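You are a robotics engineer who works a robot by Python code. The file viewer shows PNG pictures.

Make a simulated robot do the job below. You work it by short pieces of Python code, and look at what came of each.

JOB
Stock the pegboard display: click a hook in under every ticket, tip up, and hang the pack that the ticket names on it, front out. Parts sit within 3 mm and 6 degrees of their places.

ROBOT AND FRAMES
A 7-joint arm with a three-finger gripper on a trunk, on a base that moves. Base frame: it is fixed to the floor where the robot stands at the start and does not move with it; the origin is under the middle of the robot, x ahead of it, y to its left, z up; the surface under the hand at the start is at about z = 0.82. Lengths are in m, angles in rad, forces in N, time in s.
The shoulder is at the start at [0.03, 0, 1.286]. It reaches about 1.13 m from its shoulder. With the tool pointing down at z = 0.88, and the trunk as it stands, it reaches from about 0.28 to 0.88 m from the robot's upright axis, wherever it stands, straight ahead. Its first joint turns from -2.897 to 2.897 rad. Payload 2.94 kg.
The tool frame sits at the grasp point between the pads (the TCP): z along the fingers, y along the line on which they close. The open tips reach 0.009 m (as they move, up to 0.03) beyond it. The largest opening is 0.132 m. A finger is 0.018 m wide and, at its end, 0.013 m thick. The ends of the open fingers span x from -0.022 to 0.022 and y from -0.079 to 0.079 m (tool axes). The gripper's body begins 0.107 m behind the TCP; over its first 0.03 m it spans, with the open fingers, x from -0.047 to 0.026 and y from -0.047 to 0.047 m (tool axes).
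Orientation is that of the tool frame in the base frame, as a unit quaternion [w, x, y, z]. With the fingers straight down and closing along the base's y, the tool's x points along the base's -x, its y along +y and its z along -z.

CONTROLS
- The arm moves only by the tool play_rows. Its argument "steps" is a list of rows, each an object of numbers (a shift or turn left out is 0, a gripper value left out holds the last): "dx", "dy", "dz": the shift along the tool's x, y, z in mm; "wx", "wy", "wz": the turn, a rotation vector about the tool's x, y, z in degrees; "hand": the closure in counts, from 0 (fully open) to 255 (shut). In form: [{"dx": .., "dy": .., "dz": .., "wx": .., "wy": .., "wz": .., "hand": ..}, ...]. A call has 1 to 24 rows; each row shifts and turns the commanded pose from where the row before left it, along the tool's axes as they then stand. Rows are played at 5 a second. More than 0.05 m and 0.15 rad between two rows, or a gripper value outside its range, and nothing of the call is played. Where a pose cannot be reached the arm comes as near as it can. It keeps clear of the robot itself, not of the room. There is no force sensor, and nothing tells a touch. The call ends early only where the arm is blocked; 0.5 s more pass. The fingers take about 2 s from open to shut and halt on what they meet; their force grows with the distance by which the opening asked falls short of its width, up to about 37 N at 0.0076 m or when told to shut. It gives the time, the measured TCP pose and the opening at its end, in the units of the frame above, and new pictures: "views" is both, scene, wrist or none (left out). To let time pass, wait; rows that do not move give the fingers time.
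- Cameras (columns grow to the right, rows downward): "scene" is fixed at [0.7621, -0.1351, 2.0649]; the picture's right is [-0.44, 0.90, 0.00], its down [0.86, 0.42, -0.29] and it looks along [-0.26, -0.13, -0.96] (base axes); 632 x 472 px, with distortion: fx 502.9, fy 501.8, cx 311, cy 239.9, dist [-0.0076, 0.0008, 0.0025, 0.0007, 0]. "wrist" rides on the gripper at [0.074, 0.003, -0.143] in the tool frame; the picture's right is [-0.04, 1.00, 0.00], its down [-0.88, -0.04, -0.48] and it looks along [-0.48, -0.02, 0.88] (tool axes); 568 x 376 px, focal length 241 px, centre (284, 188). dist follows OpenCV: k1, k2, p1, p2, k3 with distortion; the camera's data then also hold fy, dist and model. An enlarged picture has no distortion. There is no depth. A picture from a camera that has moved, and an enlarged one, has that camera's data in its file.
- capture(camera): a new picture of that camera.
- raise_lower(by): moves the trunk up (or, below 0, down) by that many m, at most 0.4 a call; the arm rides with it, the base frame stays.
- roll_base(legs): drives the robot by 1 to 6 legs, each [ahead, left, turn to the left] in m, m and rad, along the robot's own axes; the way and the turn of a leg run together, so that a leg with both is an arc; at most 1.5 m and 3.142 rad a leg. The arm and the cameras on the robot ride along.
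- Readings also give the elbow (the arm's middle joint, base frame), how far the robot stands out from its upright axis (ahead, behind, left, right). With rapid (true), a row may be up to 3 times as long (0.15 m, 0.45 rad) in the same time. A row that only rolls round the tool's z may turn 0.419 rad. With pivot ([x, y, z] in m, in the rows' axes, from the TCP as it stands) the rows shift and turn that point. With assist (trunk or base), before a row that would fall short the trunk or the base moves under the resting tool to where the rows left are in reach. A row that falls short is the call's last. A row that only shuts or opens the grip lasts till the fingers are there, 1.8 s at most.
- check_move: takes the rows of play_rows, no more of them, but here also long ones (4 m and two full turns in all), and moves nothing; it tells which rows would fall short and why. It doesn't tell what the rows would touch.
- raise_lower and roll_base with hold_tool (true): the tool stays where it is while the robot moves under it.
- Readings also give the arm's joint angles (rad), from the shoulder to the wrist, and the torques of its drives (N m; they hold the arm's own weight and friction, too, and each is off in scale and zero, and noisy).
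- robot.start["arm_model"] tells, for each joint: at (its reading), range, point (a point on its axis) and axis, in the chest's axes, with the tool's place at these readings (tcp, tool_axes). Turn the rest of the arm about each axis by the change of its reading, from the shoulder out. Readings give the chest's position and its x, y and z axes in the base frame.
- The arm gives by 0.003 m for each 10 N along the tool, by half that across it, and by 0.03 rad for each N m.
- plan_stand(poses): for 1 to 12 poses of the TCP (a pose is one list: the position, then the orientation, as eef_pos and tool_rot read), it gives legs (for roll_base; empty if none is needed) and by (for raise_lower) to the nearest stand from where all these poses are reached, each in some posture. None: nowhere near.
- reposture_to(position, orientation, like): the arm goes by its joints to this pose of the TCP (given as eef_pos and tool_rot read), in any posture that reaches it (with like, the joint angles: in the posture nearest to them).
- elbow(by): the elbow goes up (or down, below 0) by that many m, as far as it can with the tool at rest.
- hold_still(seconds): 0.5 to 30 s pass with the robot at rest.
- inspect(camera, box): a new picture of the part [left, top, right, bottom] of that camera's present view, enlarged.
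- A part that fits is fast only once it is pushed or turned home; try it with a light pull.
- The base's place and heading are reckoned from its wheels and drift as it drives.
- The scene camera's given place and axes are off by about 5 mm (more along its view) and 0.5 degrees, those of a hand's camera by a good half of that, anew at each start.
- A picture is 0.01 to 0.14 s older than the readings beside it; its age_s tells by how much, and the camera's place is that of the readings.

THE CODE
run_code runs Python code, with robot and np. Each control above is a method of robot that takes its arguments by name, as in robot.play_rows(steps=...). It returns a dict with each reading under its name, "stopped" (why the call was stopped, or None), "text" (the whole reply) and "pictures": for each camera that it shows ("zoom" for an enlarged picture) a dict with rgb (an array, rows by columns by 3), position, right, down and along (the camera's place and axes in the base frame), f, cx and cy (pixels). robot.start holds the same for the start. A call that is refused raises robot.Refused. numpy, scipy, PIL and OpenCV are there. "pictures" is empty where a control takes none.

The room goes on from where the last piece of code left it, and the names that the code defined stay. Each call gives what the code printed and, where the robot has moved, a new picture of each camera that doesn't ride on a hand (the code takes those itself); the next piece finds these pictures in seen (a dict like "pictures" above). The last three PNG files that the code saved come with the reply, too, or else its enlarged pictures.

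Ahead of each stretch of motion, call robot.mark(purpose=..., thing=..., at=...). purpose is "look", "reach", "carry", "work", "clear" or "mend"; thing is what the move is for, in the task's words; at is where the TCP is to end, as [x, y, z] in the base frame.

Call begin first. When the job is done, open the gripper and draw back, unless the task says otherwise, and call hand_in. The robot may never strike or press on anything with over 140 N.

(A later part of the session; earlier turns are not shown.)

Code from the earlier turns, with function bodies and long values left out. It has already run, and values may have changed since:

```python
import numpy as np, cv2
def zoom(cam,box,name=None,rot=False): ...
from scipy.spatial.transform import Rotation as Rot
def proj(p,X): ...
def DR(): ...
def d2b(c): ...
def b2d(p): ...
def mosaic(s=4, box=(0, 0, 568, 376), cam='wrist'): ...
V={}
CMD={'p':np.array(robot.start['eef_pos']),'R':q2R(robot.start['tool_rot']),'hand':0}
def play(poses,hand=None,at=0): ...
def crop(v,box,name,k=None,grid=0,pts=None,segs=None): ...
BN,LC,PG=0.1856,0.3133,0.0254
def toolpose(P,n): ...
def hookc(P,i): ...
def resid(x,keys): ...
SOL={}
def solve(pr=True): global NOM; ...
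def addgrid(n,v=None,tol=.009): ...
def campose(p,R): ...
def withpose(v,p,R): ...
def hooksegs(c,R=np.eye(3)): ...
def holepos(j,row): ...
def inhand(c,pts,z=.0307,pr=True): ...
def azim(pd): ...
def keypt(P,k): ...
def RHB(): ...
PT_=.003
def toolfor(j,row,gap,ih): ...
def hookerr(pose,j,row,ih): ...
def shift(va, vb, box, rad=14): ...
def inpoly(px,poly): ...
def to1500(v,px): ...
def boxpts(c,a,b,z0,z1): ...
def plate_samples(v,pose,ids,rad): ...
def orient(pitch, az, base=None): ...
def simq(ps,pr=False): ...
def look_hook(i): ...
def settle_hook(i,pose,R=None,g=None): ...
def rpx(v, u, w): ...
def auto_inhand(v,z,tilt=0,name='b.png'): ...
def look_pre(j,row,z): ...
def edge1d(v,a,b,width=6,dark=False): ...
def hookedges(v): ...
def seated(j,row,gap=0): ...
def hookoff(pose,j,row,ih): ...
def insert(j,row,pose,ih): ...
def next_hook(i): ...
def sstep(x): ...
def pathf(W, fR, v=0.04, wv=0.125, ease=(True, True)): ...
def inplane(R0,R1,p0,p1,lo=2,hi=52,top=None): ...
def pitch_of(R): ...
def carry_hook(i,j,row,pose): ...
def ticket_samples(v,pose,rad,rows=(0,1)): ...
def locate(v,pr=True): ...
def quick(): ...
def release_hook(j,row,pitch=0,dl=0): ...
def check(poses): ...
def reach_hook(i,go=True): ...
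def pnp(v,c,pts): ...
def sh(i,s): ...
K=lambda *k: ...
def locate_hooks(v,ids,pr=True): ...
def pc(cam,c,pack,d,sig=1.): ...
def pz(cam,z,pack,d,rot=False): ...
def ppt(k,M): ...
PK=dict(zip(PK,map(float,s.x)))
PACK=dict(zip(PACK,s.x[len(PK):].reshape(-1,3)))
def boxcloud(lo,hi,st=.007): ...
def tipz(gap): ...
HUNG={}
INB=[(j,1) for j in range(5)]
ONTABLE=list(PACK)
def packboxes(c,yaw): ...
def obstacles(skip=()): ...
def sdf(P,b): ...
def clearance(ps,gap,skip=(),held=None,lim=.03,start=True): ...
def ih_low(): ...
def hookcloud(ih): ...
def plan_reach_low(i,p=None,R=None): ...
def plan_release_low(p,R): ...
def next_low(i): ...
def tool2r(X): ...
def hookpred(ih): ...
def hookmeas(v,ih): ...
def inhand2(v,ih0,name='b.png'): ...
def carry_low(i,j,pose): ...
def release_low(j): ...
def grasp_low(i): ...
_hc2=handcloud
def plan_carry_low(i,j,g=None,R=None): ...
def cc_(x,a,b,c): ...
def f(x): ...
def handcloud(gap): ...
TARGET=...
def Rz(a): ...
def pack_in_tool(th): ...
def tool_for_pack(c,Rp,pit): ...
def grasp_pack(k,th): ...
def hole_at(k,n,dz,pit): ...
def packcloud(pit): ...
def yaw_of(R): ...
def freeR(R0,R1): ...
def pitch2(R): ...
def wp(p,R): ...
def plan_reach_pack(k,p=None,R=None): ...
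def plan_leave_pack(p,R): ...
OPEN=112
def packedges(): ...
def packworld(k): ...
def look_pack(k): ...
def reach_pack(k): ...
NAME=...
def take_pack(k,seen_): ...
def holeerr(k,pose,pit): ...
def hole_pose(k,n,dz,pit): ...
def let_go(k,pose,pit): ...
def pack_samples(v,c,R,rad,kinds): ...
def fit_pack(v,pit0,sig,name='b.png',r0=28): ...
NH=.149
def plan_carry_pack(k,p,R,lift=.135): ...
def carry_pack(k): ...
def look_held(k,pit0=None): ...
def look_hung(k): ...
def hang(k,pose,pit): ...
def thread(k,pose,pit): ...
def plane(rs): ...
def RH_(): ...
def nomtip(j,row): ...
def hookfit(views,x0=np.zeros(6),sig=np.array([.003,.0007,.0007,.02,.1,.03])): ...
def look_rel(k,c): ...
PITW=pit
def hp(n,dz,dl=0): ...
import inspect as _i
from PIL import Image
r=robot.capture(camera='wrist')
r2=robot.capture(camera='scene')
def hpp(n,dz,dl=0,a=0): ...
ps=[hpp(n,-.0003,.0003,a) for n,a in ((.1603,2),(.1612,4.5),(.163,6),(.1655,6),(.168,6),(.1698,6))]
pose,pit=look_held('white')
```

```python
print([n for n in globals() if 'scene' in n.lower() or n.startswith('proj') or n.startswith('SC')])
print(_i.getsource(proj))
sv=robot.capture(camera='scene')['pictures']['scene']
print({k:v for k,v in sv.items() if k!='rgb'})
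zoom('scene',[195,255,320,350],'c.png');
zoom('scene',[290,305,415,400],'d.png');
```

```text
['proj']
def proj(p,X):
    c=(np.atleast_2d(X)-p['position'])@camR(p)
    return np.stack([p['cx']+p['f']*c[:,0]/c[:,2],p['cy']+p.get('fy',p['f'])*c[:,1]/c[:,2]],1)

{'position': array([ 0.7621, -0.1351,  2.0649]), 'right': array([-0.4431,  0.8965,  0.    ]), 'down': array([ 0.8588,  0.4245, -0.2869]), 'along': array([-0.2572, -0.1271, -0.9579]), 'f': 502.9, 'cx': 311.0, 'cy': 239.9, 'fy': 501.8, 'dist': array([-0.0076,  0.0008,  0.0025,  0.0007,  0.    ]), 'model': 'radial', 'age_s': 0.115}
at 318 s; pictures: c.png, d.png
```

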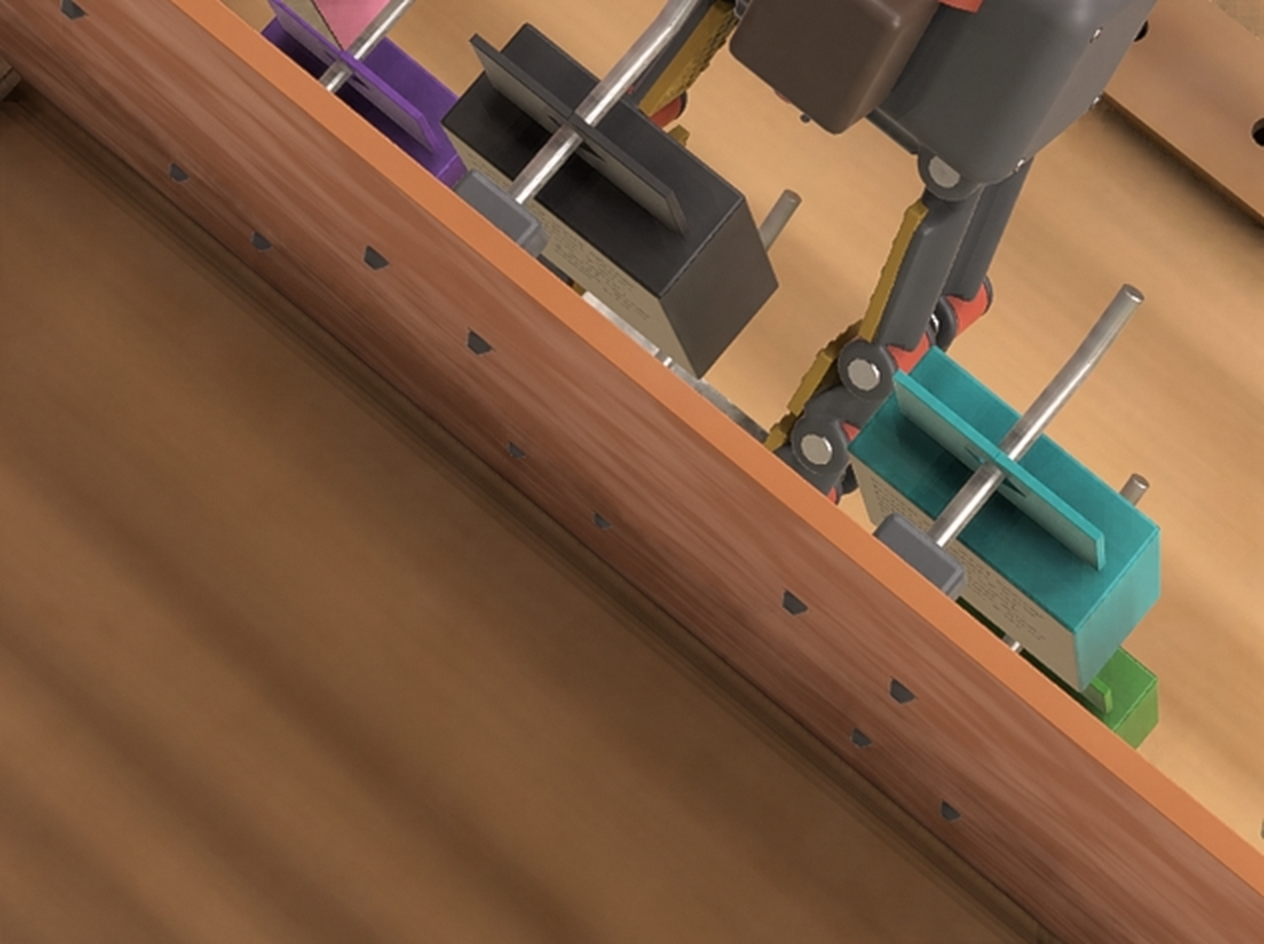

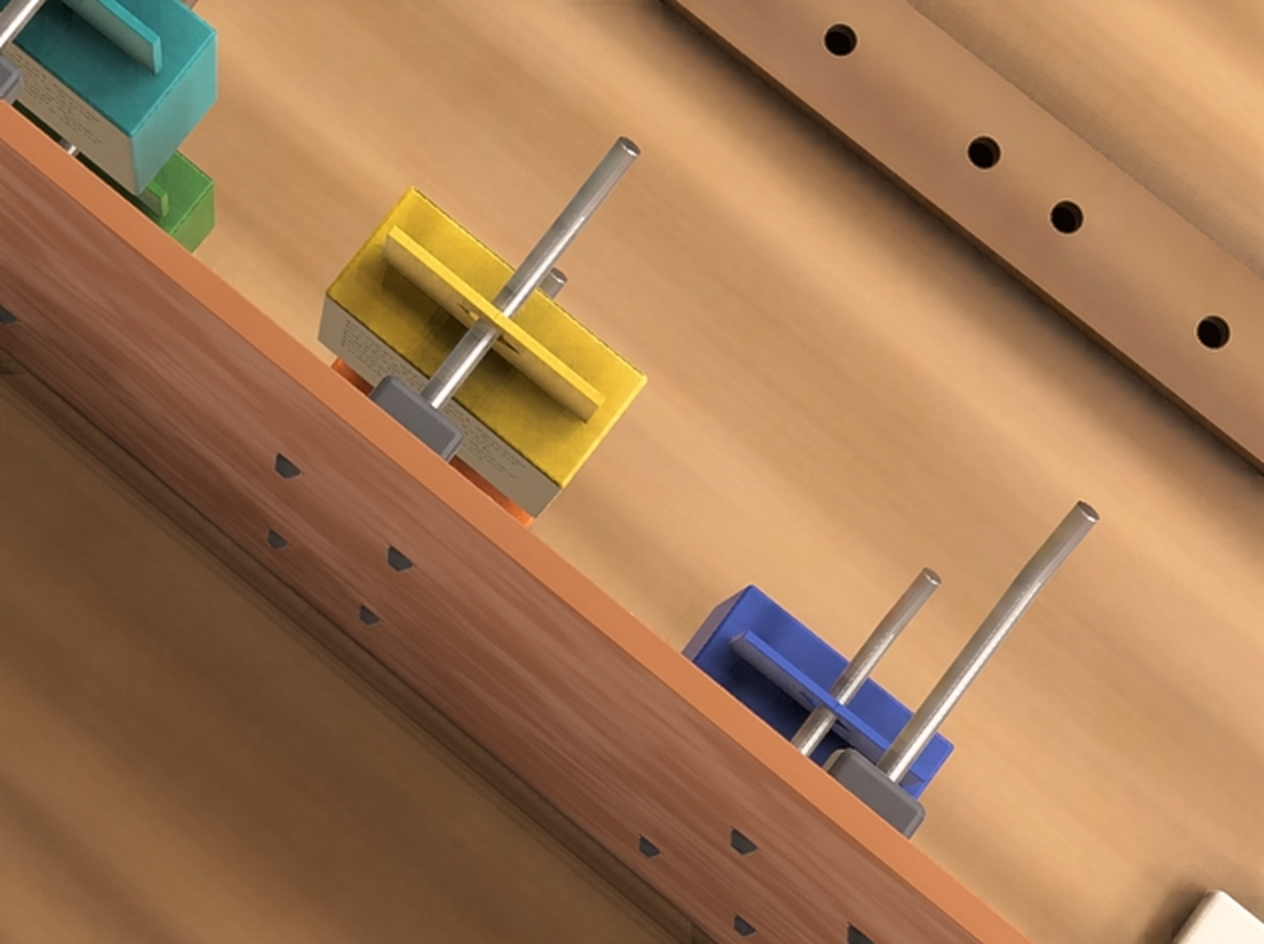

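```python
def pegs(name='c.png'):
    out={}; tiles=[]
    for row in (1,0):
        for j in range(5):
            for s in (-1,1):
                X=holepos(j,row)+[.008,s*.0127,0]; u=proj(sv,d2b(X))[0]
                z=robot.inspect(camera='scene',box=[int(u[0]-52),int(u[1]-39),int(u[0]+53),int(u[1]+40)])['pictures']['zoom'] if s==-1 else z
                # rectify on the horizontal plane through the pegs: l across, n down, 0.1 mm a pixel
                L,N=np.meshgrid(np.arange(-.008,.008,.0001),np.arange(-.008,.014,.0001))
                P=np.stack([X[0]+N,X[1]+L,X[2]+0*N],-1).reshape(-1,3); U=proj(z,d2b(P)).reshape(*L.shape,2).astype(np.float32)
                out[j,row,s]=cv2.remap(z['rgb'],U[...,0],U[...,1],cv2.INTER_CUBIC)
        tiles.append(np.hstack([out[j,row,s] for j in range(5) for s in (-1,1)]))
    Image.fromarray(np.vstack(tiles)).save(name); return out
PG=pegs()
```

```text
at 318 s; pictures: c.png
```

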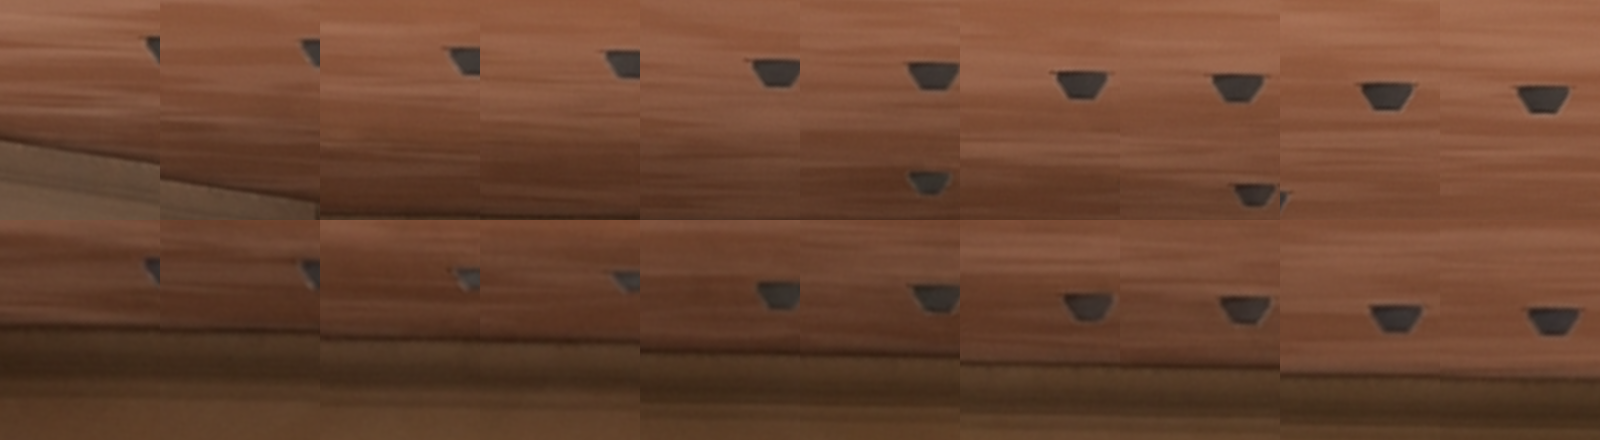

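```python
def pegs(name='c.png'):
    out={}; tiles=[]
    for row in (1,0):
        txt=[]
        for j in range(5):
            for s in (-1,1):
                X=holepos(j,row)+[.008-.0031+.00122*(j+s*.125),s*.0127+.0085-.0015*(j+s*.125)+(.0006 if row==0 else 0),0]; u=proj(sv,d2b(X))[0]
                z=robot.inspect(camera='scene',box=[int(u[0]-52),int(u[1]-39),int(u[0]+53),int(u[1]+40)])['pictures']['zoom'] if s==-1 else z
                L,N=np.meshgrid(np.arange(-.004,.004,.00005),np.arange(-.004,.004,.00005))
                P=np.stack([X[0]+N,X[1]+L,X[2]+0*N],-1).reshape(-1,3); U=proj(z,d2b(P)).reshape(*L.shape,2).astype(np.float32)
                im=out[j,row,s]=cv2.remap(z['rgb'],U[...,0],U[...,1],cv2.INTER_CUBIC)
                g=im.astype(float); red=(g[...,0]-g[...,2])/(g.sum(2)+1); m=red<.5*(np.percentile(red,3)+np.median(red)); xs=np.nonzero(m)[1]; xc=int(xs.mean()) if len(xs) else 80
                txt.append('%.2f'%(m[:,max(0,xc-12):xc+12].sum(0).mean()*.05))
        print('row',row,'peg lengths mm',txt)
        tiles.append(np.hstack([out[j,row,s] for j in range(5) for s in (-1,1)]))
    Image.fromarray(np.vstack(tiles)).save(name); return out
PG=pegs()
```

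```text
Traceback (most recent call last):
  File "code113", line 18, in <module>
    PG=pegs()
  File "code113", line 8, in pegs
    X=holepos(j,row)+[.008-.0031+.00122*(j+s*.125),s*.0127+.0085-.0015*(j+s*.125)+(.0006 if row==0 else 0),0]; u=proj(sv,d2b(X))[0]
      ~~~~~~~^^^^^^^
  File "code20", line 2, in holepos
    def holepos(j,row): return np.array([BN,LC+(j-2)*4*PG,SOL['z0']+row*8*PG])
                                               ~~~~~~~^~~
TypeError: unsupported operand type(s) for *: 'int' and 'dict'
at 318 s; pictures: none, as the robot has not moved
```

```python
PG=.0254; print(holepos(0,0),holepos(4,1))
import types
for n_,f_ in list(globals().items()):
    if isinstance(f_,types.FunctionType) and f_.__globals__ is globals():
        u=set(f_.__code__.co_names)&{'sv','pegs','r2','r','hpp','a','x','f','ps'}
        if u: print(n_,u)
pgs=pegs()
```

```text
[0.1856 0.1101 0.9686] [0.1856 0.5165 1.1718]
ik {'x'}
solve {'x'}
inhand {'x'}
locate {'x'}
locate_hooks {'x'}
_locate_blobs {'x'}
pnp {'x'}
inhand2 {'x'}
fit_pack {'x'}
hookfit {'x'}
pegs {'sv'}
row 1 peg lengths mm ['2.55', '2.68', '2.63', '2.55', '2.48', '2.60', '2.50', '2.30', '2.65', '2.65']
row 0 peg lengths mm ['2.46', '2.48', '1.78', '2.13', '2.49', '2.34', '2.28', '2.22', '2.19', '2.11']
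at 318 s; pictures: c.png
```

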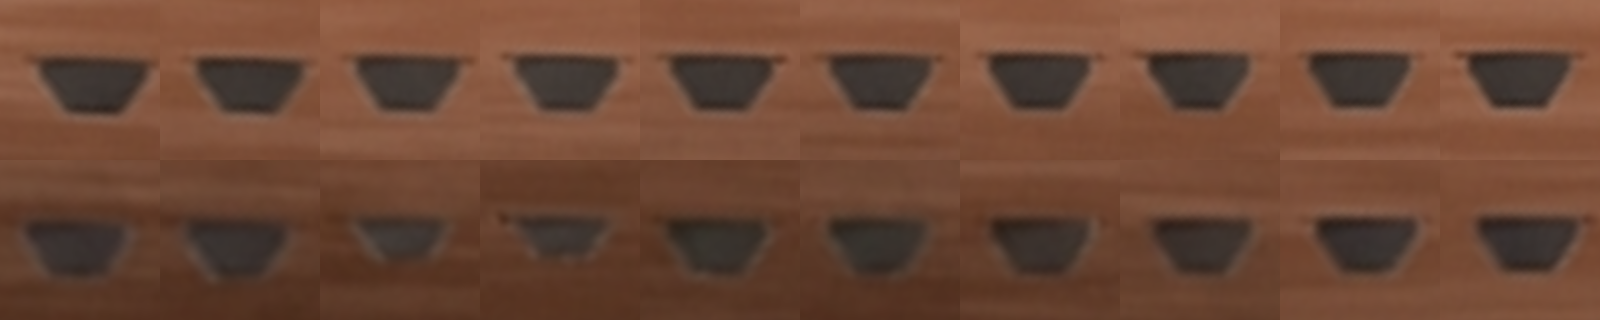

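```python
ps=[hpp(n,-.0005,.0005,a) for n,a in ((.171,6.8),(.1725,7.5),(.1738,7.5))]
check(ps); robot.mark(purpose='mend',thing='hook under WING NUTS',at=[float(x) for x in ps[-1][0]])
play(ps); pose,pit=look_held('white')
print('pack in hand change mm',((pit[0]-PITW[0])*1000).round(1),Rot.from_matrix(PITW[1].T@pit[1]).as_rotvec(degrees=True).round(1))
clearance([[pose[0],pose[1],None]],.055,skip=('white','set10'),start=False)
pgs=pegs()
```

```text
t 318.5 stopped None tcp(d) [0.1503 0.2108 0.9348] err tool mm [ 2.2 -1.2 -3.6] rot deg [-0.51 -0.32 -0.21] grip 0.0553
   q [0.628, 0.527, 0.681, 1.607, -0.702, -0.436, 0.326] tau [-3.37, -31.94, -25.38, -11.8, 0.67, -3.61, 0.18]
locate edges 33 blobs 7 med px 0.22 vs reading [-0.9 -0.4 -0.4  2.1 -0.5  1.6] tcp [0.1492 0.2109 0.9343] vs cmd(d) [-5.  -1.1  0.8] [-0.33 -0.33 -0.11]
pack fit {'side': (24, 1.6), 'bot': (14, 0.1), 'hole': (19, -0.6), 'tab': (36, -1.9)} med 0.73 shift mm [ 1.6 -0.2 -1.4] deg [-0.37 -0.61 -0.01]
hole n 0.1681, left -0.7, above rod 0.3 mm pack turn(n,l,z) [-0.2  6.6  0.3]
pack in hand change mm [-0.7 -0.1  1.1] [-0.  -1.  -0.1]
clear: tips-board 1@0, fingers-board 12@0, fingers-purple 25@0, fingers-green 26@0, body-black 29@0
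row 1 peg lengths mm ['2.62', '2.66', '2.60', '2.54', '2.46', '2.47', '2.35', '2.35', '2.63', '2.65']
row 0 peg lengths mm ['2.43', '2.49', '1.78', '1.85', '2.56', '2.33', '2.28', '2.22', '2.20', '2.16']
at 319 s; pictures: scene, b.png, c.png
```

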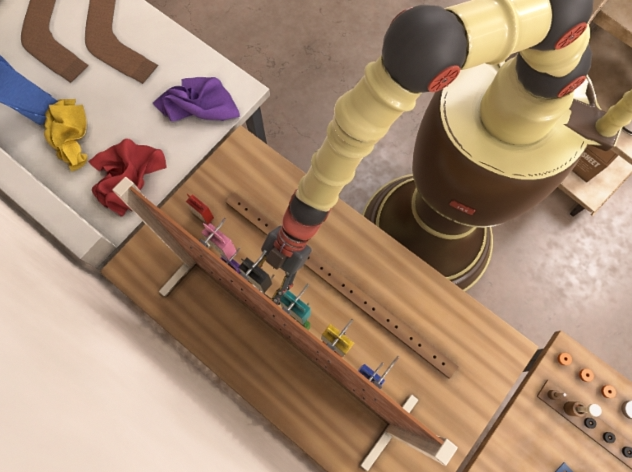

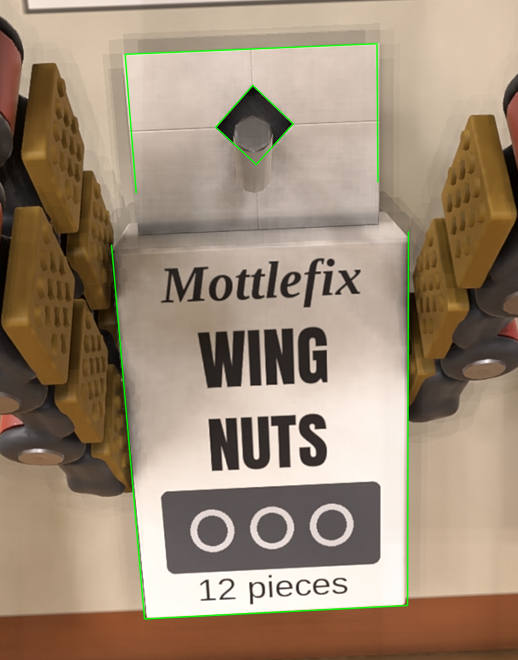

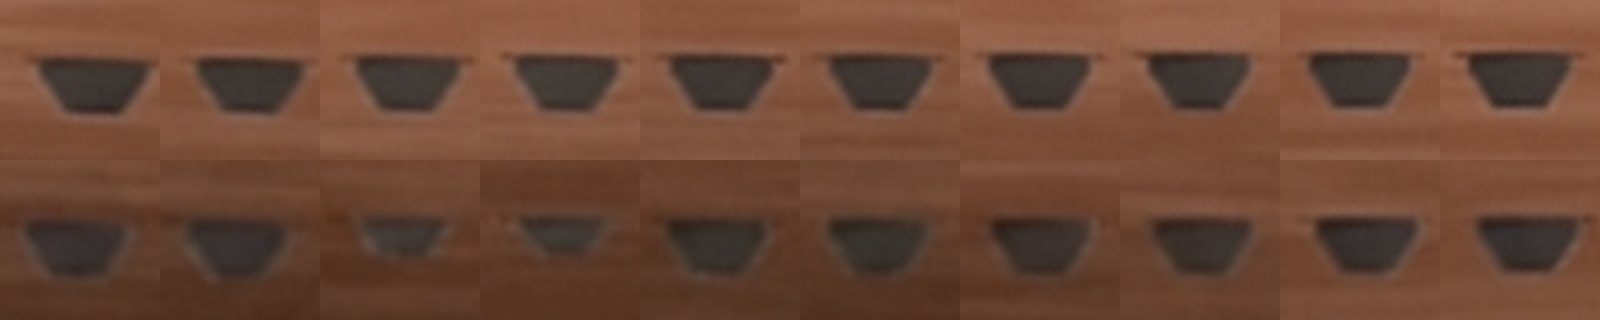

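```python
v=V['cur']; vv=withpose(v,*pose); W_,H_=v['rgb'].shape[1],v['rgb'].shape[0]
S=hooksegs(seated(1,0),RH_()); segs=[proj(vv,d2b(s)) for s in S]
P=np.vstack(segs); c=np.array([W_-1,H_-1])-P.mean(0); print(c,[np.array([W_-1,H_-1])-s for s in segs[-2:]])
crop(v,(c[0]-200,c[1]-150,c[0]+200,c[1]+150),'a.png',k=3,segs=segs)
crop(v,(c[0]-450,c[1]-150,c[0]+450,c[1]+700),'b.png',k=1.4)
zoom('scene',[245,265,305,310],'d.png');
```

```text
[1122.1282  240.0215] [array([[1122.0731,  240.2718],
       [1125.7276,  294.7662]]), array([[1125.7276,  294.7662],
       [1124.7257,  249.5279]])]
at 319 s; pictures: a.png, b.png, d.png
```

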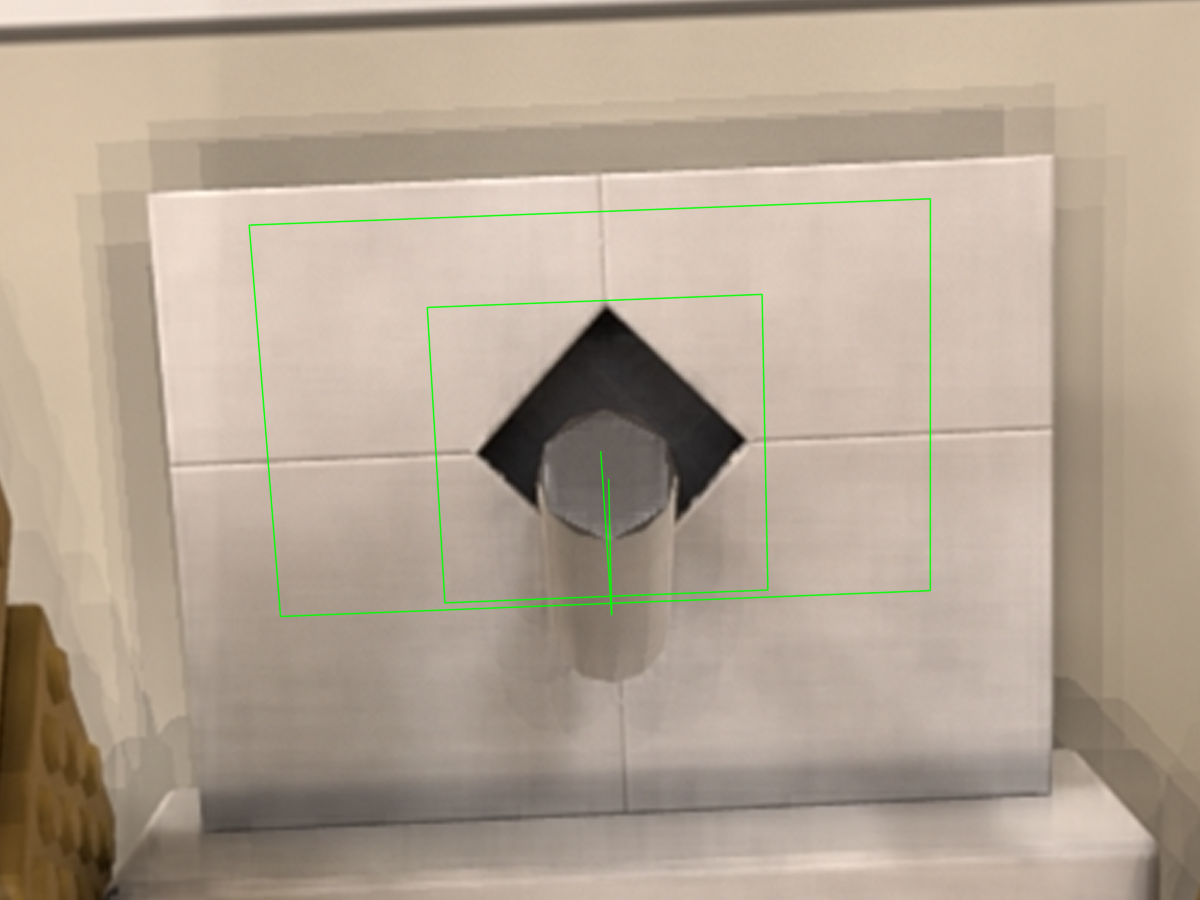

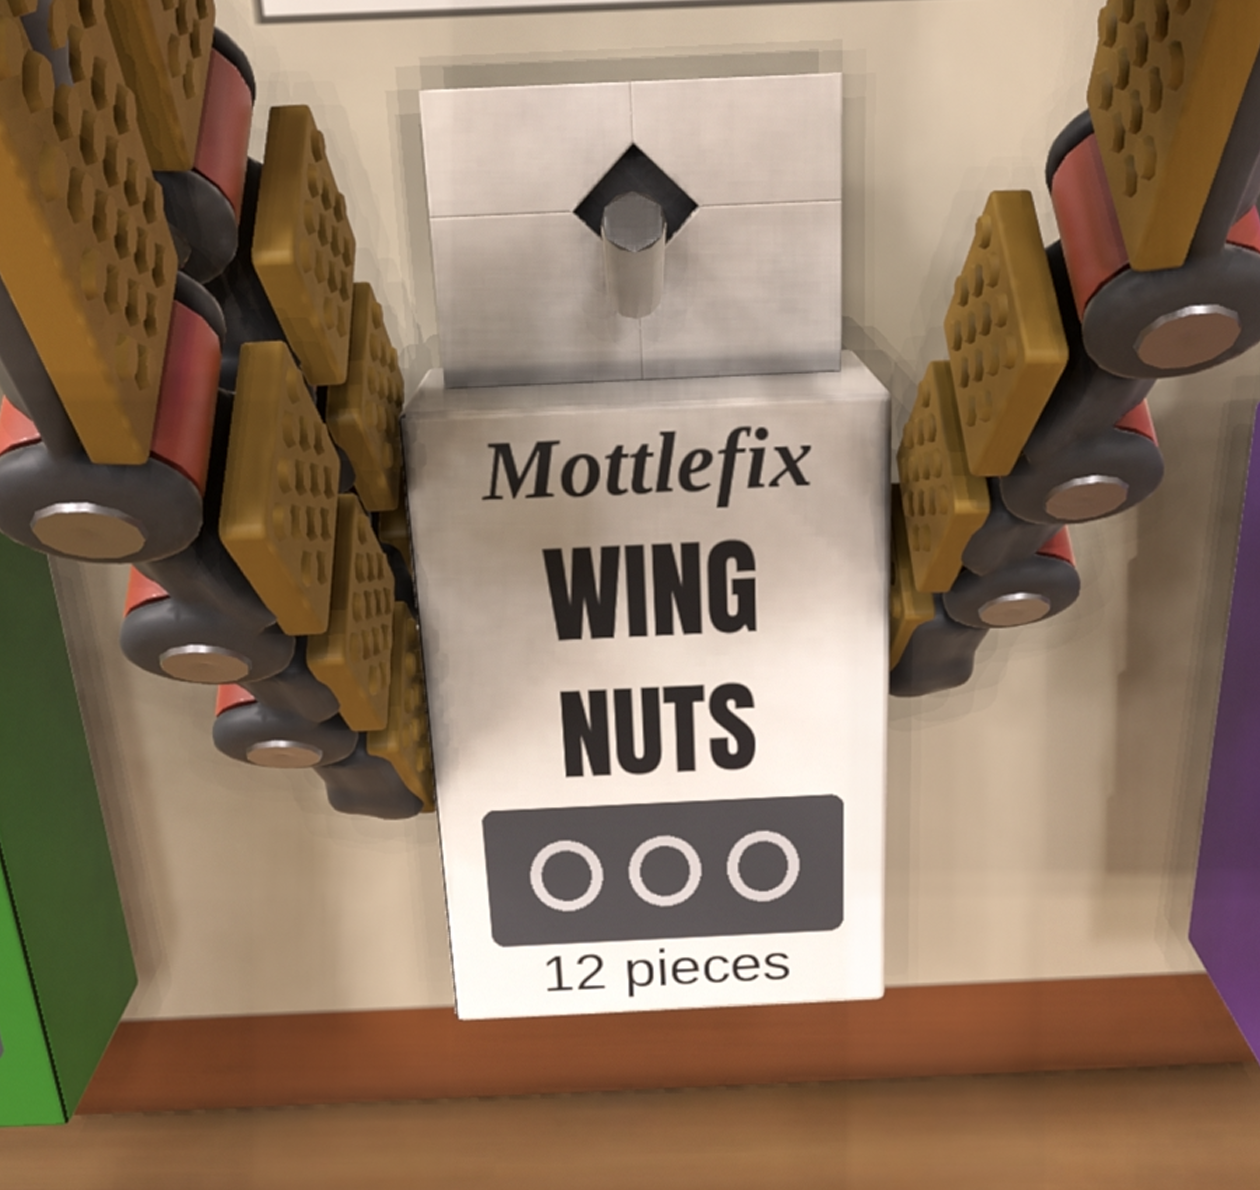

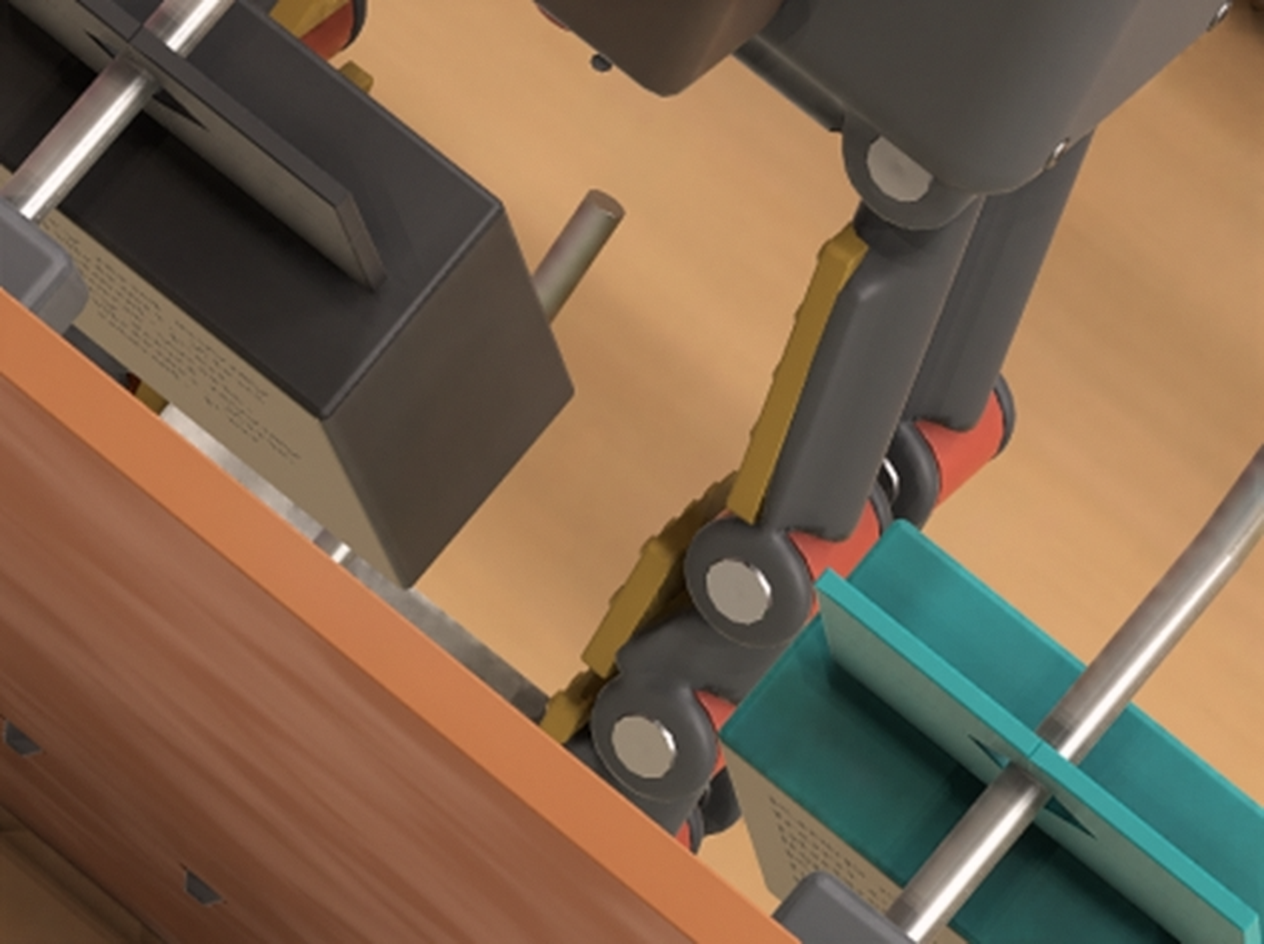

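```python
v=V['cur']; VPRESS=v
pit2=fit_pack(v,pit,np.array([.005,.002,.005,.02,.1,.02]),r0=14); holeerr('white',pose,pit2)
print('pack in hand change mm',((pit2[0]-PITW[0])*1000).round(1),Rot.from_matrix(PITW[1].T@pit2[1]).as_rotvec(degrees=True).round(1))
pit2=fit_pack(v,pit2,np.array([.005,.002,.005,.02,.1,.02]),r0=10); holeerr('white',pose,pit2)
print('pack in hand change mm',((pit2[0]-PITW[0])*1000).round(1),Rot.from_matrix(PITW[1].T@pit2[1]).as_rotvec(degrees=True).round(1))
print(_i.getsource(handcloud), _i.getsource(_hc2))
for g in (.055,):
    P=handcloud(g)
    for k_,Q in P.items():
        Wd=b2d(Q@pose[1].T+pose[0]); i=Wd[:,0].argmax(); print(k_,'nearest to board mm',round((BN-Wd[i,0])*1000,1),'tool',Q[i])
print(SOL['bh'],PT_)
```

```text
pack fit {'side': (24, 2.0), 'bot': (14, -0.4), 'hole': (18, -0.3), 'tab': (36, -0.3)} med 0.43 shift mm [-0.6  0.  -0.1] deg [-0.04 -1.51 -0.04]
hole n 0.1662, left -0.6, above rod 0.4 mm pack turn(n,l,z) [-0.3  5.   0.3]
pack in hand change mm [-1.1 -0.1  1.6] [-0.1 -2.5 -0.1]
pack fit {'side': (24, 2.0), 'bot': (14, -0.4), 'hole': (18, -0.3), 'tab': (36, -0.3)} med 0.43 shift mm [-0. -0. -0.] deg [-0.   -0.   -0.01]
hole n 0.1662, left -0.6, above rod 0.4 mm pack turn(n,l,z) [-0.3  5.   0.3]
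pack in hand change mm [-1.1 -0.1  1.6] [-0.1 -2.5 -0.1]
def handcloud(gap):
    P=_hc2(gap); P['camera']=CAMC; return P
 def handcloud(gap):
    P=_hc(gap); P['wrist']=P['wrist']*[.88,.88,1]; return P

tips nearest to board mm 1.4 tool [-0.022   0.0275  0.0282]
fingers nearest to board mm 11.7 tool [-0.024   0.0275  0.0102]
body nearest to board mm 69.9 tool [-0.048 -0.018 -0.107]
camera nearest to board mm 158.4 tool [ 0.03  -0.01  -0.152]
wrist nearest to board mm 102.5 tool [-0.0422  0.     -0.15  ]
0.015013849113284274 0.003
at 319 s; pictures: b.png
```

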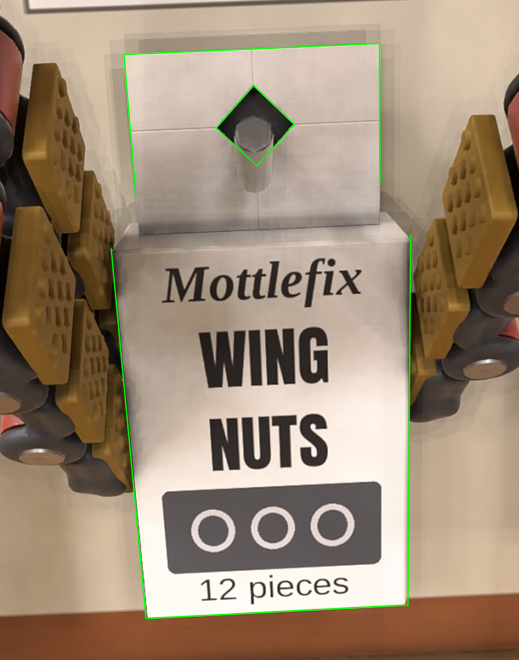

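```python
P0,R0_=CMD['p'].copy(),CMD['R'].copy(); HC=P0+R0_@(pit2[0]+pit2[1]@[0,0,PK['hz']+.004])
def rel(s,b,hand=None,dz=0):
    Q=Rot.from_rotvec(DR()@[0,1,0]*np.radians(b)).as_matrix(); return [HC+Q@(P0-HC)+DR()@[s-.005,0,dz],Q@R0_,hand]
ps=[rel(.0035,1.3,166),rel(.0025,2.8),rel(.002,4),rel(.002,4),rel(.004,4),rel(.0062,4),rel(.008,4)]
clearance([rel(.001,4)],.055,skip=('white','set10'),start=False,lim=.04)
check(ps); robot.mark(purpose='mend',thing='hook under WING NUTS',at=[float(x) for x in ps[-1][0]])
play(ps)
def look_loose(k,pit0):
    v=mosaic(4,(0,28,568,300)); V['cur']=v; pose=locate(v); pit=fit_pack(v,pit0,np.array([.005,.002,.005,.02,.1,.02]),r0=18); holeerr(k,pose,pit)
    print('pack in hand change mm',((pit[0]-pit0[0])*1000).round(1),Rot.from_matrix(pit0[1].T@pit[1]).as_rotvec(degrees=True).round(1)); return pose,pit
pose,pit3=look_loose('white',pit2)
clearance([[pose[0],pose[1],None]],.055,skip=('white','set10'),start=False)
pgs=pegs()
```

```text
clear: tips-board 4@0, fingers-board 13@0, body-black 22@0, fingers-green 25@0, fingers-purple 26@0, tips-green 33@0, tips-purple 34@0
t 320.1 stopped None tcp(d) [0.1508 0.2117 0.9351] err tool mm [ 2.9 -0.4 -2.5] rot deg [-0.39 -0.27 -0.05] grip 0.0541
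   q [0.616, 0.553, 0.606, 1.627, -0.806, -0.344, 0.443] tau [-2.22, -33.12, -25.93, -12.05, 0.68, -3.27, 0.15]
locate edges 28 blobs 6 med px 0.2 vs reading [-1.7 -0.3 -0.   0.6  0.3  1. ] tcp [0.1498 0.2114 0.9352] vs cmd(d) [-4.8 -0.6  0.4] [-0.35 -0.18  0.04]
pack fit {'side': (23, 2.7), 'bot': (14, -0.4), 'hole': (19, -0.0), 'tab': (36, -0.3)} med 0.49 shift mm [ 0.7 -0.1 -0.5] deg [-0.11 -1.35 -0.04]
hole n 0.1687, left -0.3, above rod -0.5 mm pack turn(n,l,z) [-0.2  7.8  0.2]
pack in hand change mm [-1.  -0.2  1.7] [-0.1 -1.3 -0. ]
clear: tips-board 1@0, fingers-board 11@0, body-black 20@0, fingers-purple 25@0, fingers-green 26@0
row 1 peg lengths mm ['2.51', '2.66', '2.62', '2.52', '2.44', '2.56', '2.38', '2.30', '2.60', '2.59']
row 0 peg lengths mm ['2.41', '2.41', '2.50', '2.65', '2.50', '2.34', '2.30', '2.19', '2.19', '2.14']
at 320 s; pictures: scene, b.png, c.png
```

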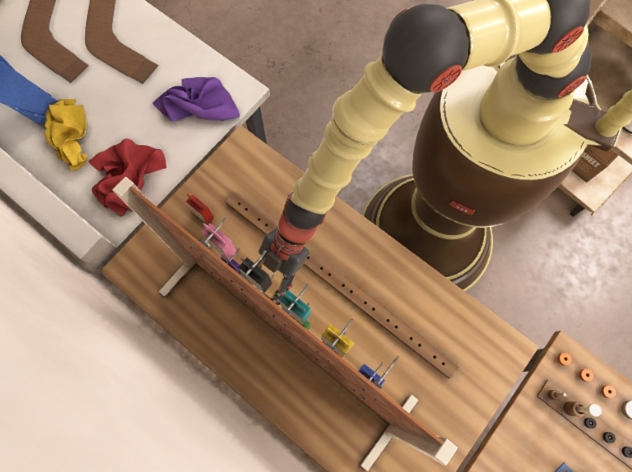

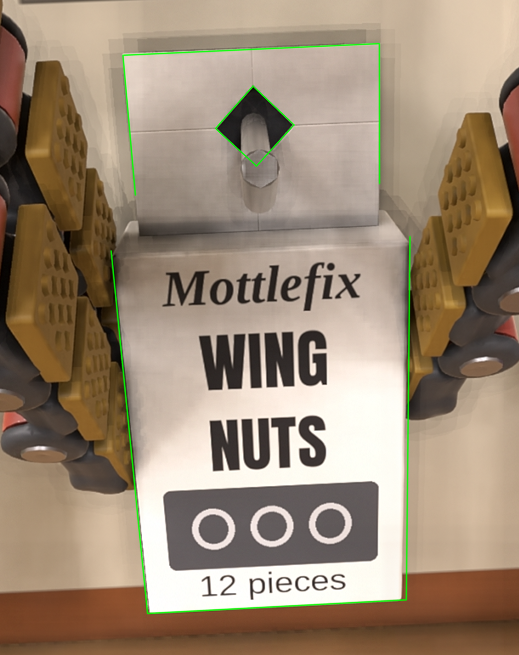

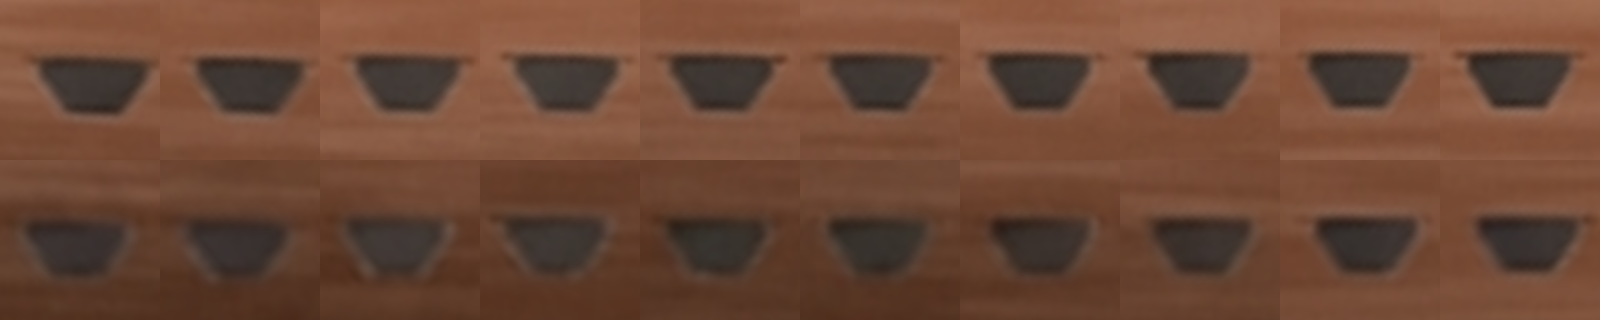

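```python
hW=holepos(1,0); hloc=pit3[0]+pit3[1]@[0,0,PK['hz']]; Rc=CMD['R'].copy(); print('cmd hole',b2d(CMD['p']+Rc@hloc)-[0,hW[1],hW[2]])
def back(n,b,dz,dl=0):
    R=Rot.from_rotvec(DR()@[0,1,0]*np.radians(-b)).as_matrix()@Rc; return [d2b([n,hW[1]+dl,hW[2]+dz])-R@hloc,R,None]
o=b2d(CMD['p']+Rc@hloc)-hW
ps=[back(.169,0,o[2]*.8,o[1]*.7),back(.164,.5,-.0003,0),back(.158,3,-.0003),back(.153,6,-.0005),back(.150,7.8,-.0008)]
check(ps); robot.mark(purpose='mend',thing='pack WING NUTS',at=[float(x) for x in ps[-1][0]])
play(ps); pose,pit4=look_loose('white',pit3); pgs=pegs()
```

```text
cmd hole [ 0.1736  0.0005 -0.0009]
t 321.6 stopped None tcp(d) [0.1372 0.2104 0.9338] err tool mm [-1.9 -1.2  0.2] rot deg [-0.24  0.15 -0.17] grip 0.0541
   q [0.649, 0.49, 0.747, 1.625, -0.63, -0.536, 0.234] tau [0.0, -29.45, -21.26, -6.09, 0.29, -2.01, 0.1]
locate edges 35 blobs 7 med px 0.23 vs reading [-1.1  0.6  0.2  0.8 -1.8  0.9] tcp [0.1364 0.2113 0.9332] vs cmd(d) [ 0.7 -0.3  0.5] [-0.18  0.03 -0.15]
pack fit {'side': (23, 2.3), 'bot': (14, -0.3), 'hole': (19, -0.0), 'tab': (35, -0.5)} med 0.59 shift mm [ 0.3 -0.  -0.1] deg [-0.06  0.1  -0.06]
hole n 0.1511, left -0.2, above rod -0.4 mm pack turn(n,l,z) [-0.6  0.4  0.1]
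pack in hand change mm [-0.1 -0.1  0.2] [-0.1  0.1 -0.1]
row 1 peg lengths mm ['2.63', '2.68', '2.63', '2.55', '2.50', '2.57', '2.33', '2.28', '2.63', '2.56']
row 0 peg lengths mm ['2.45', '2.44', '2.49', '2.72', '2.56', '2.38', '2.35', '2.23', '2.18', '2.16']
at 322 s; pictures: scene, b.png, c.png
```

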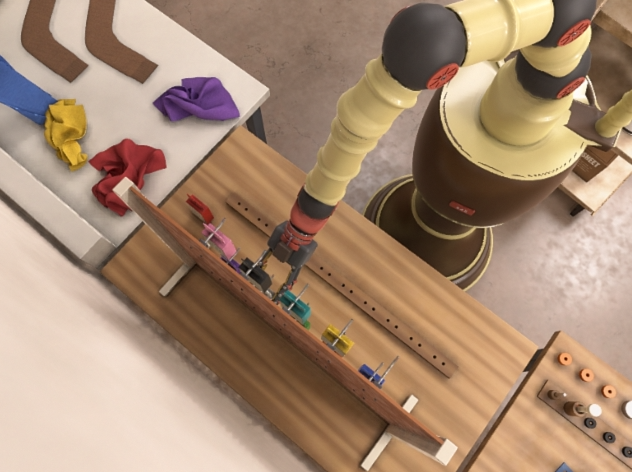

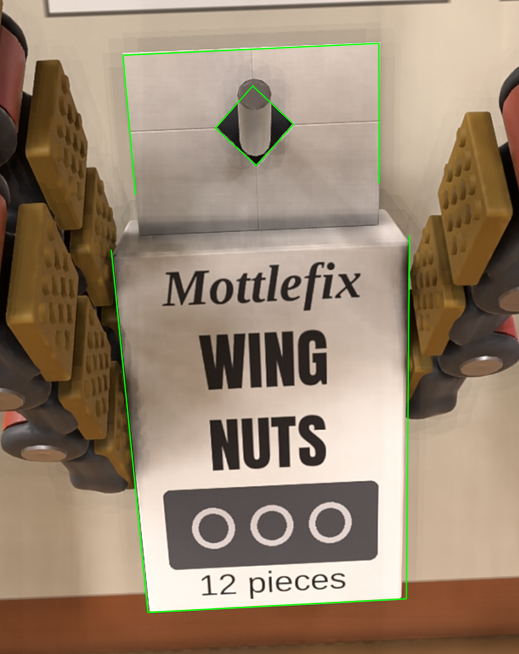

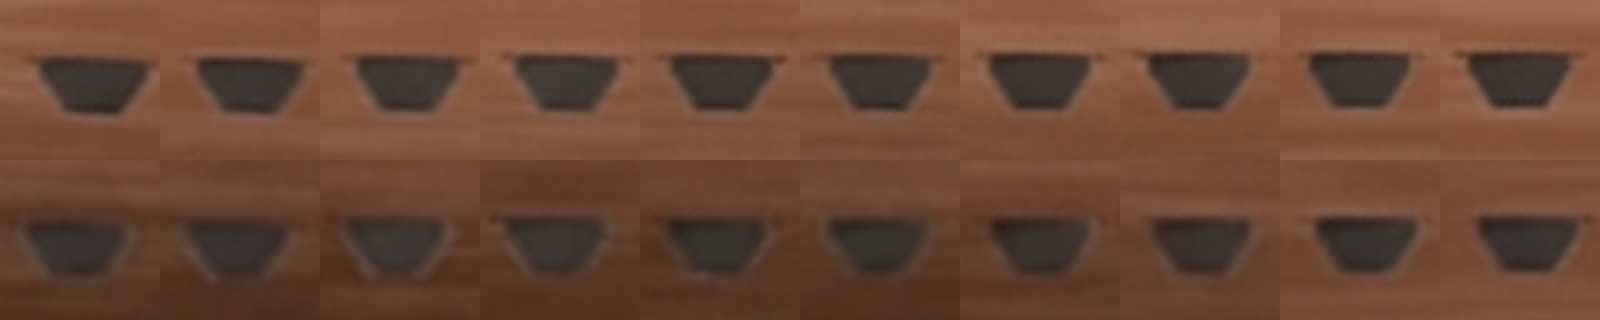

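```python
def let_go(k,pose,pit):
    o=holeerr(k,pose,pit)
    if not(abs(o[0]-NH)<.005 and abs(o[1])<.003 and -.006<o[2]<.002): raise RuntimeError('not threaded')
    R=CMD['R'].copy(); p=CMD['p']+DR()@[0,-o[1]*.7,min(0,-.0019-o[2])]
    ps=[[p,R,None],[p,R,OPEN+8],[p,R,None]]+plan_leave_pack(p,R); check(ps)
    robot.mark(purpose='clear',thing='pack '+NAME[k],at=[float(x) for x in ps[-1][0]]); play(ps)
    h=holepos(*TARGET[k]); HUNG[k]=np.array([NH,h[1],h[2]-.0042-PK['hz']]); return look_hung(k)
def thread(k,pose,pit):
    o=holeerr(k,pose,pit); CMD['p'],CMD['R']=pose
    if np.hypot(o[1],o[2]-.008)>.003:
        play([hole_pose(k,.099,.008,pit),hole_pose(k,.101,.008,pit)]); pose,pit=look_held(k,pit); CMD['p'],CMD['R']=pose
        first=[(.105,.0078)]
    else: first=[(.099,.0078),(.104,.0078)]
    play([hole_pose(k,n,dz,pit) for n,dz in first+[(.1095,.0072),(.1165,.0037),(.1235,.0007),(.134,-.0002),(.144,-.0005),(NH,-.0008)]])
    return look_held(k,pit)
try:
    pose=let_go('white',pose,pit4)
finally:
    pgs=pegs()
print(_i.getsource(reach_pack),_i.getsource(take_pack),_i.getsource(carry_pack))
```

```text
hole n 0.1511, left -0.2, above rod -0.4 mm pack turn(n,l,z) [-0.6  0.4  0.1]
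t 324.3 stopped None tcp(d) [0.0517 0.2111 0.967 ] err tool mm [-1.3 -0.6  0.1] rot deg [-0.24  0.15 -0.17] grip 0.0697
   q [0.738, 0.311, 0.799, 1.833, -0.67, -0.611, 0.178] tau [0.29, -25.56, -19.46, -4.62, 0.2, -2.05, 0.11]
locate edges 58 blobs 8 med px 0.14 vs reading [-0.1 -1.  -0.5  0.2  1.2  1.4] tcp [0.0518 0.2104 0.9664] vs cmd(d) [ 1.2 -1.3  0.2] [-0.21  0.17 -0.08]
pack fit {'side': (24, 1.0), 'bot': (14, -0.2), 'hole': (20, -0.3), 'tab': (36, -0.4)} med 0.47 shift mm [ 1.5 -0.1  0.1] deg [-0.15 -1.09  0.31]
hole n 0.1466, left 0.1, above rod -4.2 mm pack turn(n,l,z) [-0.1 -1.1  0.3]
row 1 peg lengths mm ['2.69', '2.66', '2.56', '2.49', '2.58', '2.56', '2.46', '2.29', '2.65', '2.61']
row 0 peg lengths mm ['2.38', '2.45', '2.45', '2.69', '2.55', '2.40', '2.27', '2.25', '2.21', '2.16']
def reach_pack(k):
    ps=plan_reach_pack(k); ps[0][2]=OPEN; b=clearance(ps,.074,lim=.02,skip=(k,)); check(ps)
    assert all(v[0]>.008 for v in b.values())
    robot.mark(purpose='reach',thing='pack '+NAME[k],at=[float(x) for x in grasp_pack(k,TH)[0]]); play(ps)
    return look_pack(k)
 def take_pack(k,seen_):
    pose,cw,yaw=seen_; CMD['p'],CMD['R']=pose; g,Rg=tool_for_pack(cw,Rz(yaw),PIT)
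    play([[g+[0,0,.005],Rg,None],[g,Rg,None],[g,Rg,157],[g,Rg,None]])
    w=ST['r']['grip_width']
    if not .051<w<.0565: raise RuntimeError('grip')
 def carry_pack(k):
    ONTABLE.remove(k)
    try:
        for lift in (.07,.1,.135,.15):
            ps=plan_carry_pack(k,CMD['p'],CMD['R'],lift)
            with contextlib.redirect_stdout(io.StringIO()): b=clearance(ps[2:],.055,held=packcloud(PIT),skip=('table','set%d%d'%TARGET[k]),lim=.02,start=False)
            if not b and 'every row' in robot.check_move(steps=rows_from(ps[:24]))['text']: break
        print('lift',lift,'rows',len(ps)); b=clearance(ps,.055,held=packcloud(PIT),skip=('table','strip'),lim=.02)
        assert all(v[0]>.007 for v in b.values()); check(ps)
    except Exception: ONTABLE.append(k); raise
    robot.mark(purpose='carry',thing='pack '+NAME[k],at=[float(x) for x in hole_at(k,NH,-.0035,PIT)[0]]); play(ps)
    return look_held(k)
at 324 s; pictures: scene, a.png, c.png
```

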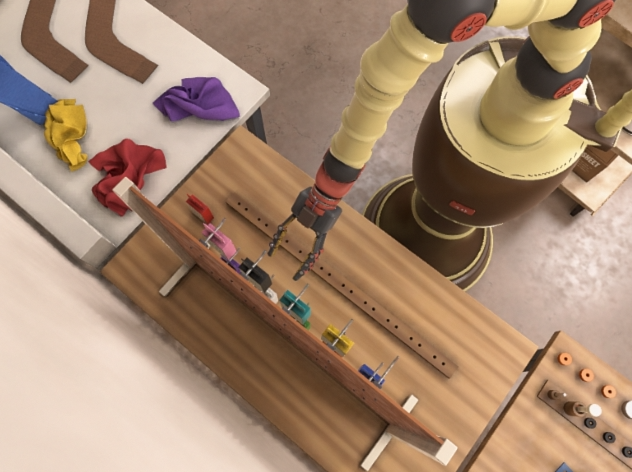

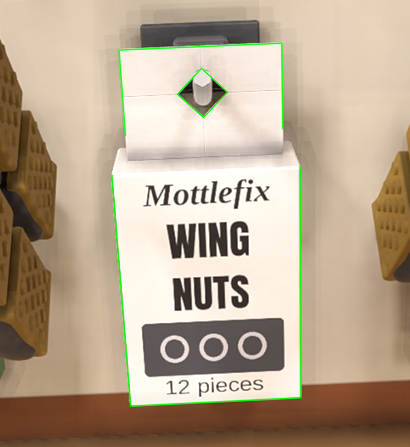

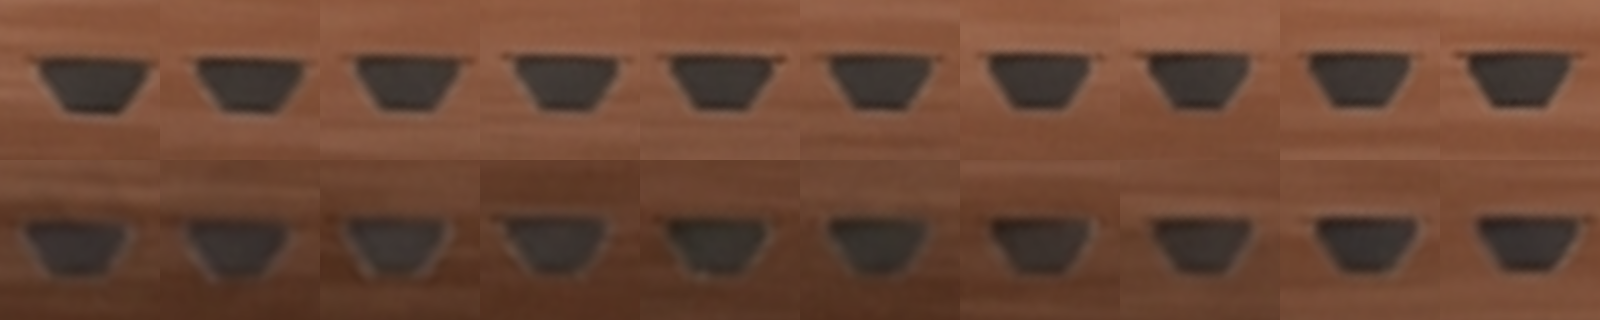

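```python
print(PACK['red'],ONTABLE)
seen_=reach_pack('red')
```

```text
[ 0.0816 -0.0718 -0.0049] ['red']
clear: 
t 327.0 stopped None tcp(d) [ 0.0678 -0.0707  0.8932] err tool mm [ 0.1  1.1 -0.7] rot deg [-0.04 -0.19  0.41] grip 0.0741
   q [1.145, 0.869, 0.471, 1.391, -1.328, -0.665, 0.545] tau [-0.54, -35.39, -22.24, -7.29, 0.82, -1.79, 0.15]
pack fit {'side': (24, -0.6), 'bot': (14, 0.2), 'hole': (20, 0.4), 'tab': (36, 0.0)} med 0.37 shift mm [-0.5  0.6 -0. ] deg [-0.03 -0.01 -0.24]
pack seen at [ 0.0812 -0.0712  0.8199] -0.5 fitted earlier [ 0.0816 -0.0718] -0.3 vs cmd [-0.4  1.1  0.7]
at 327 s; pictures: scene, b.png
```

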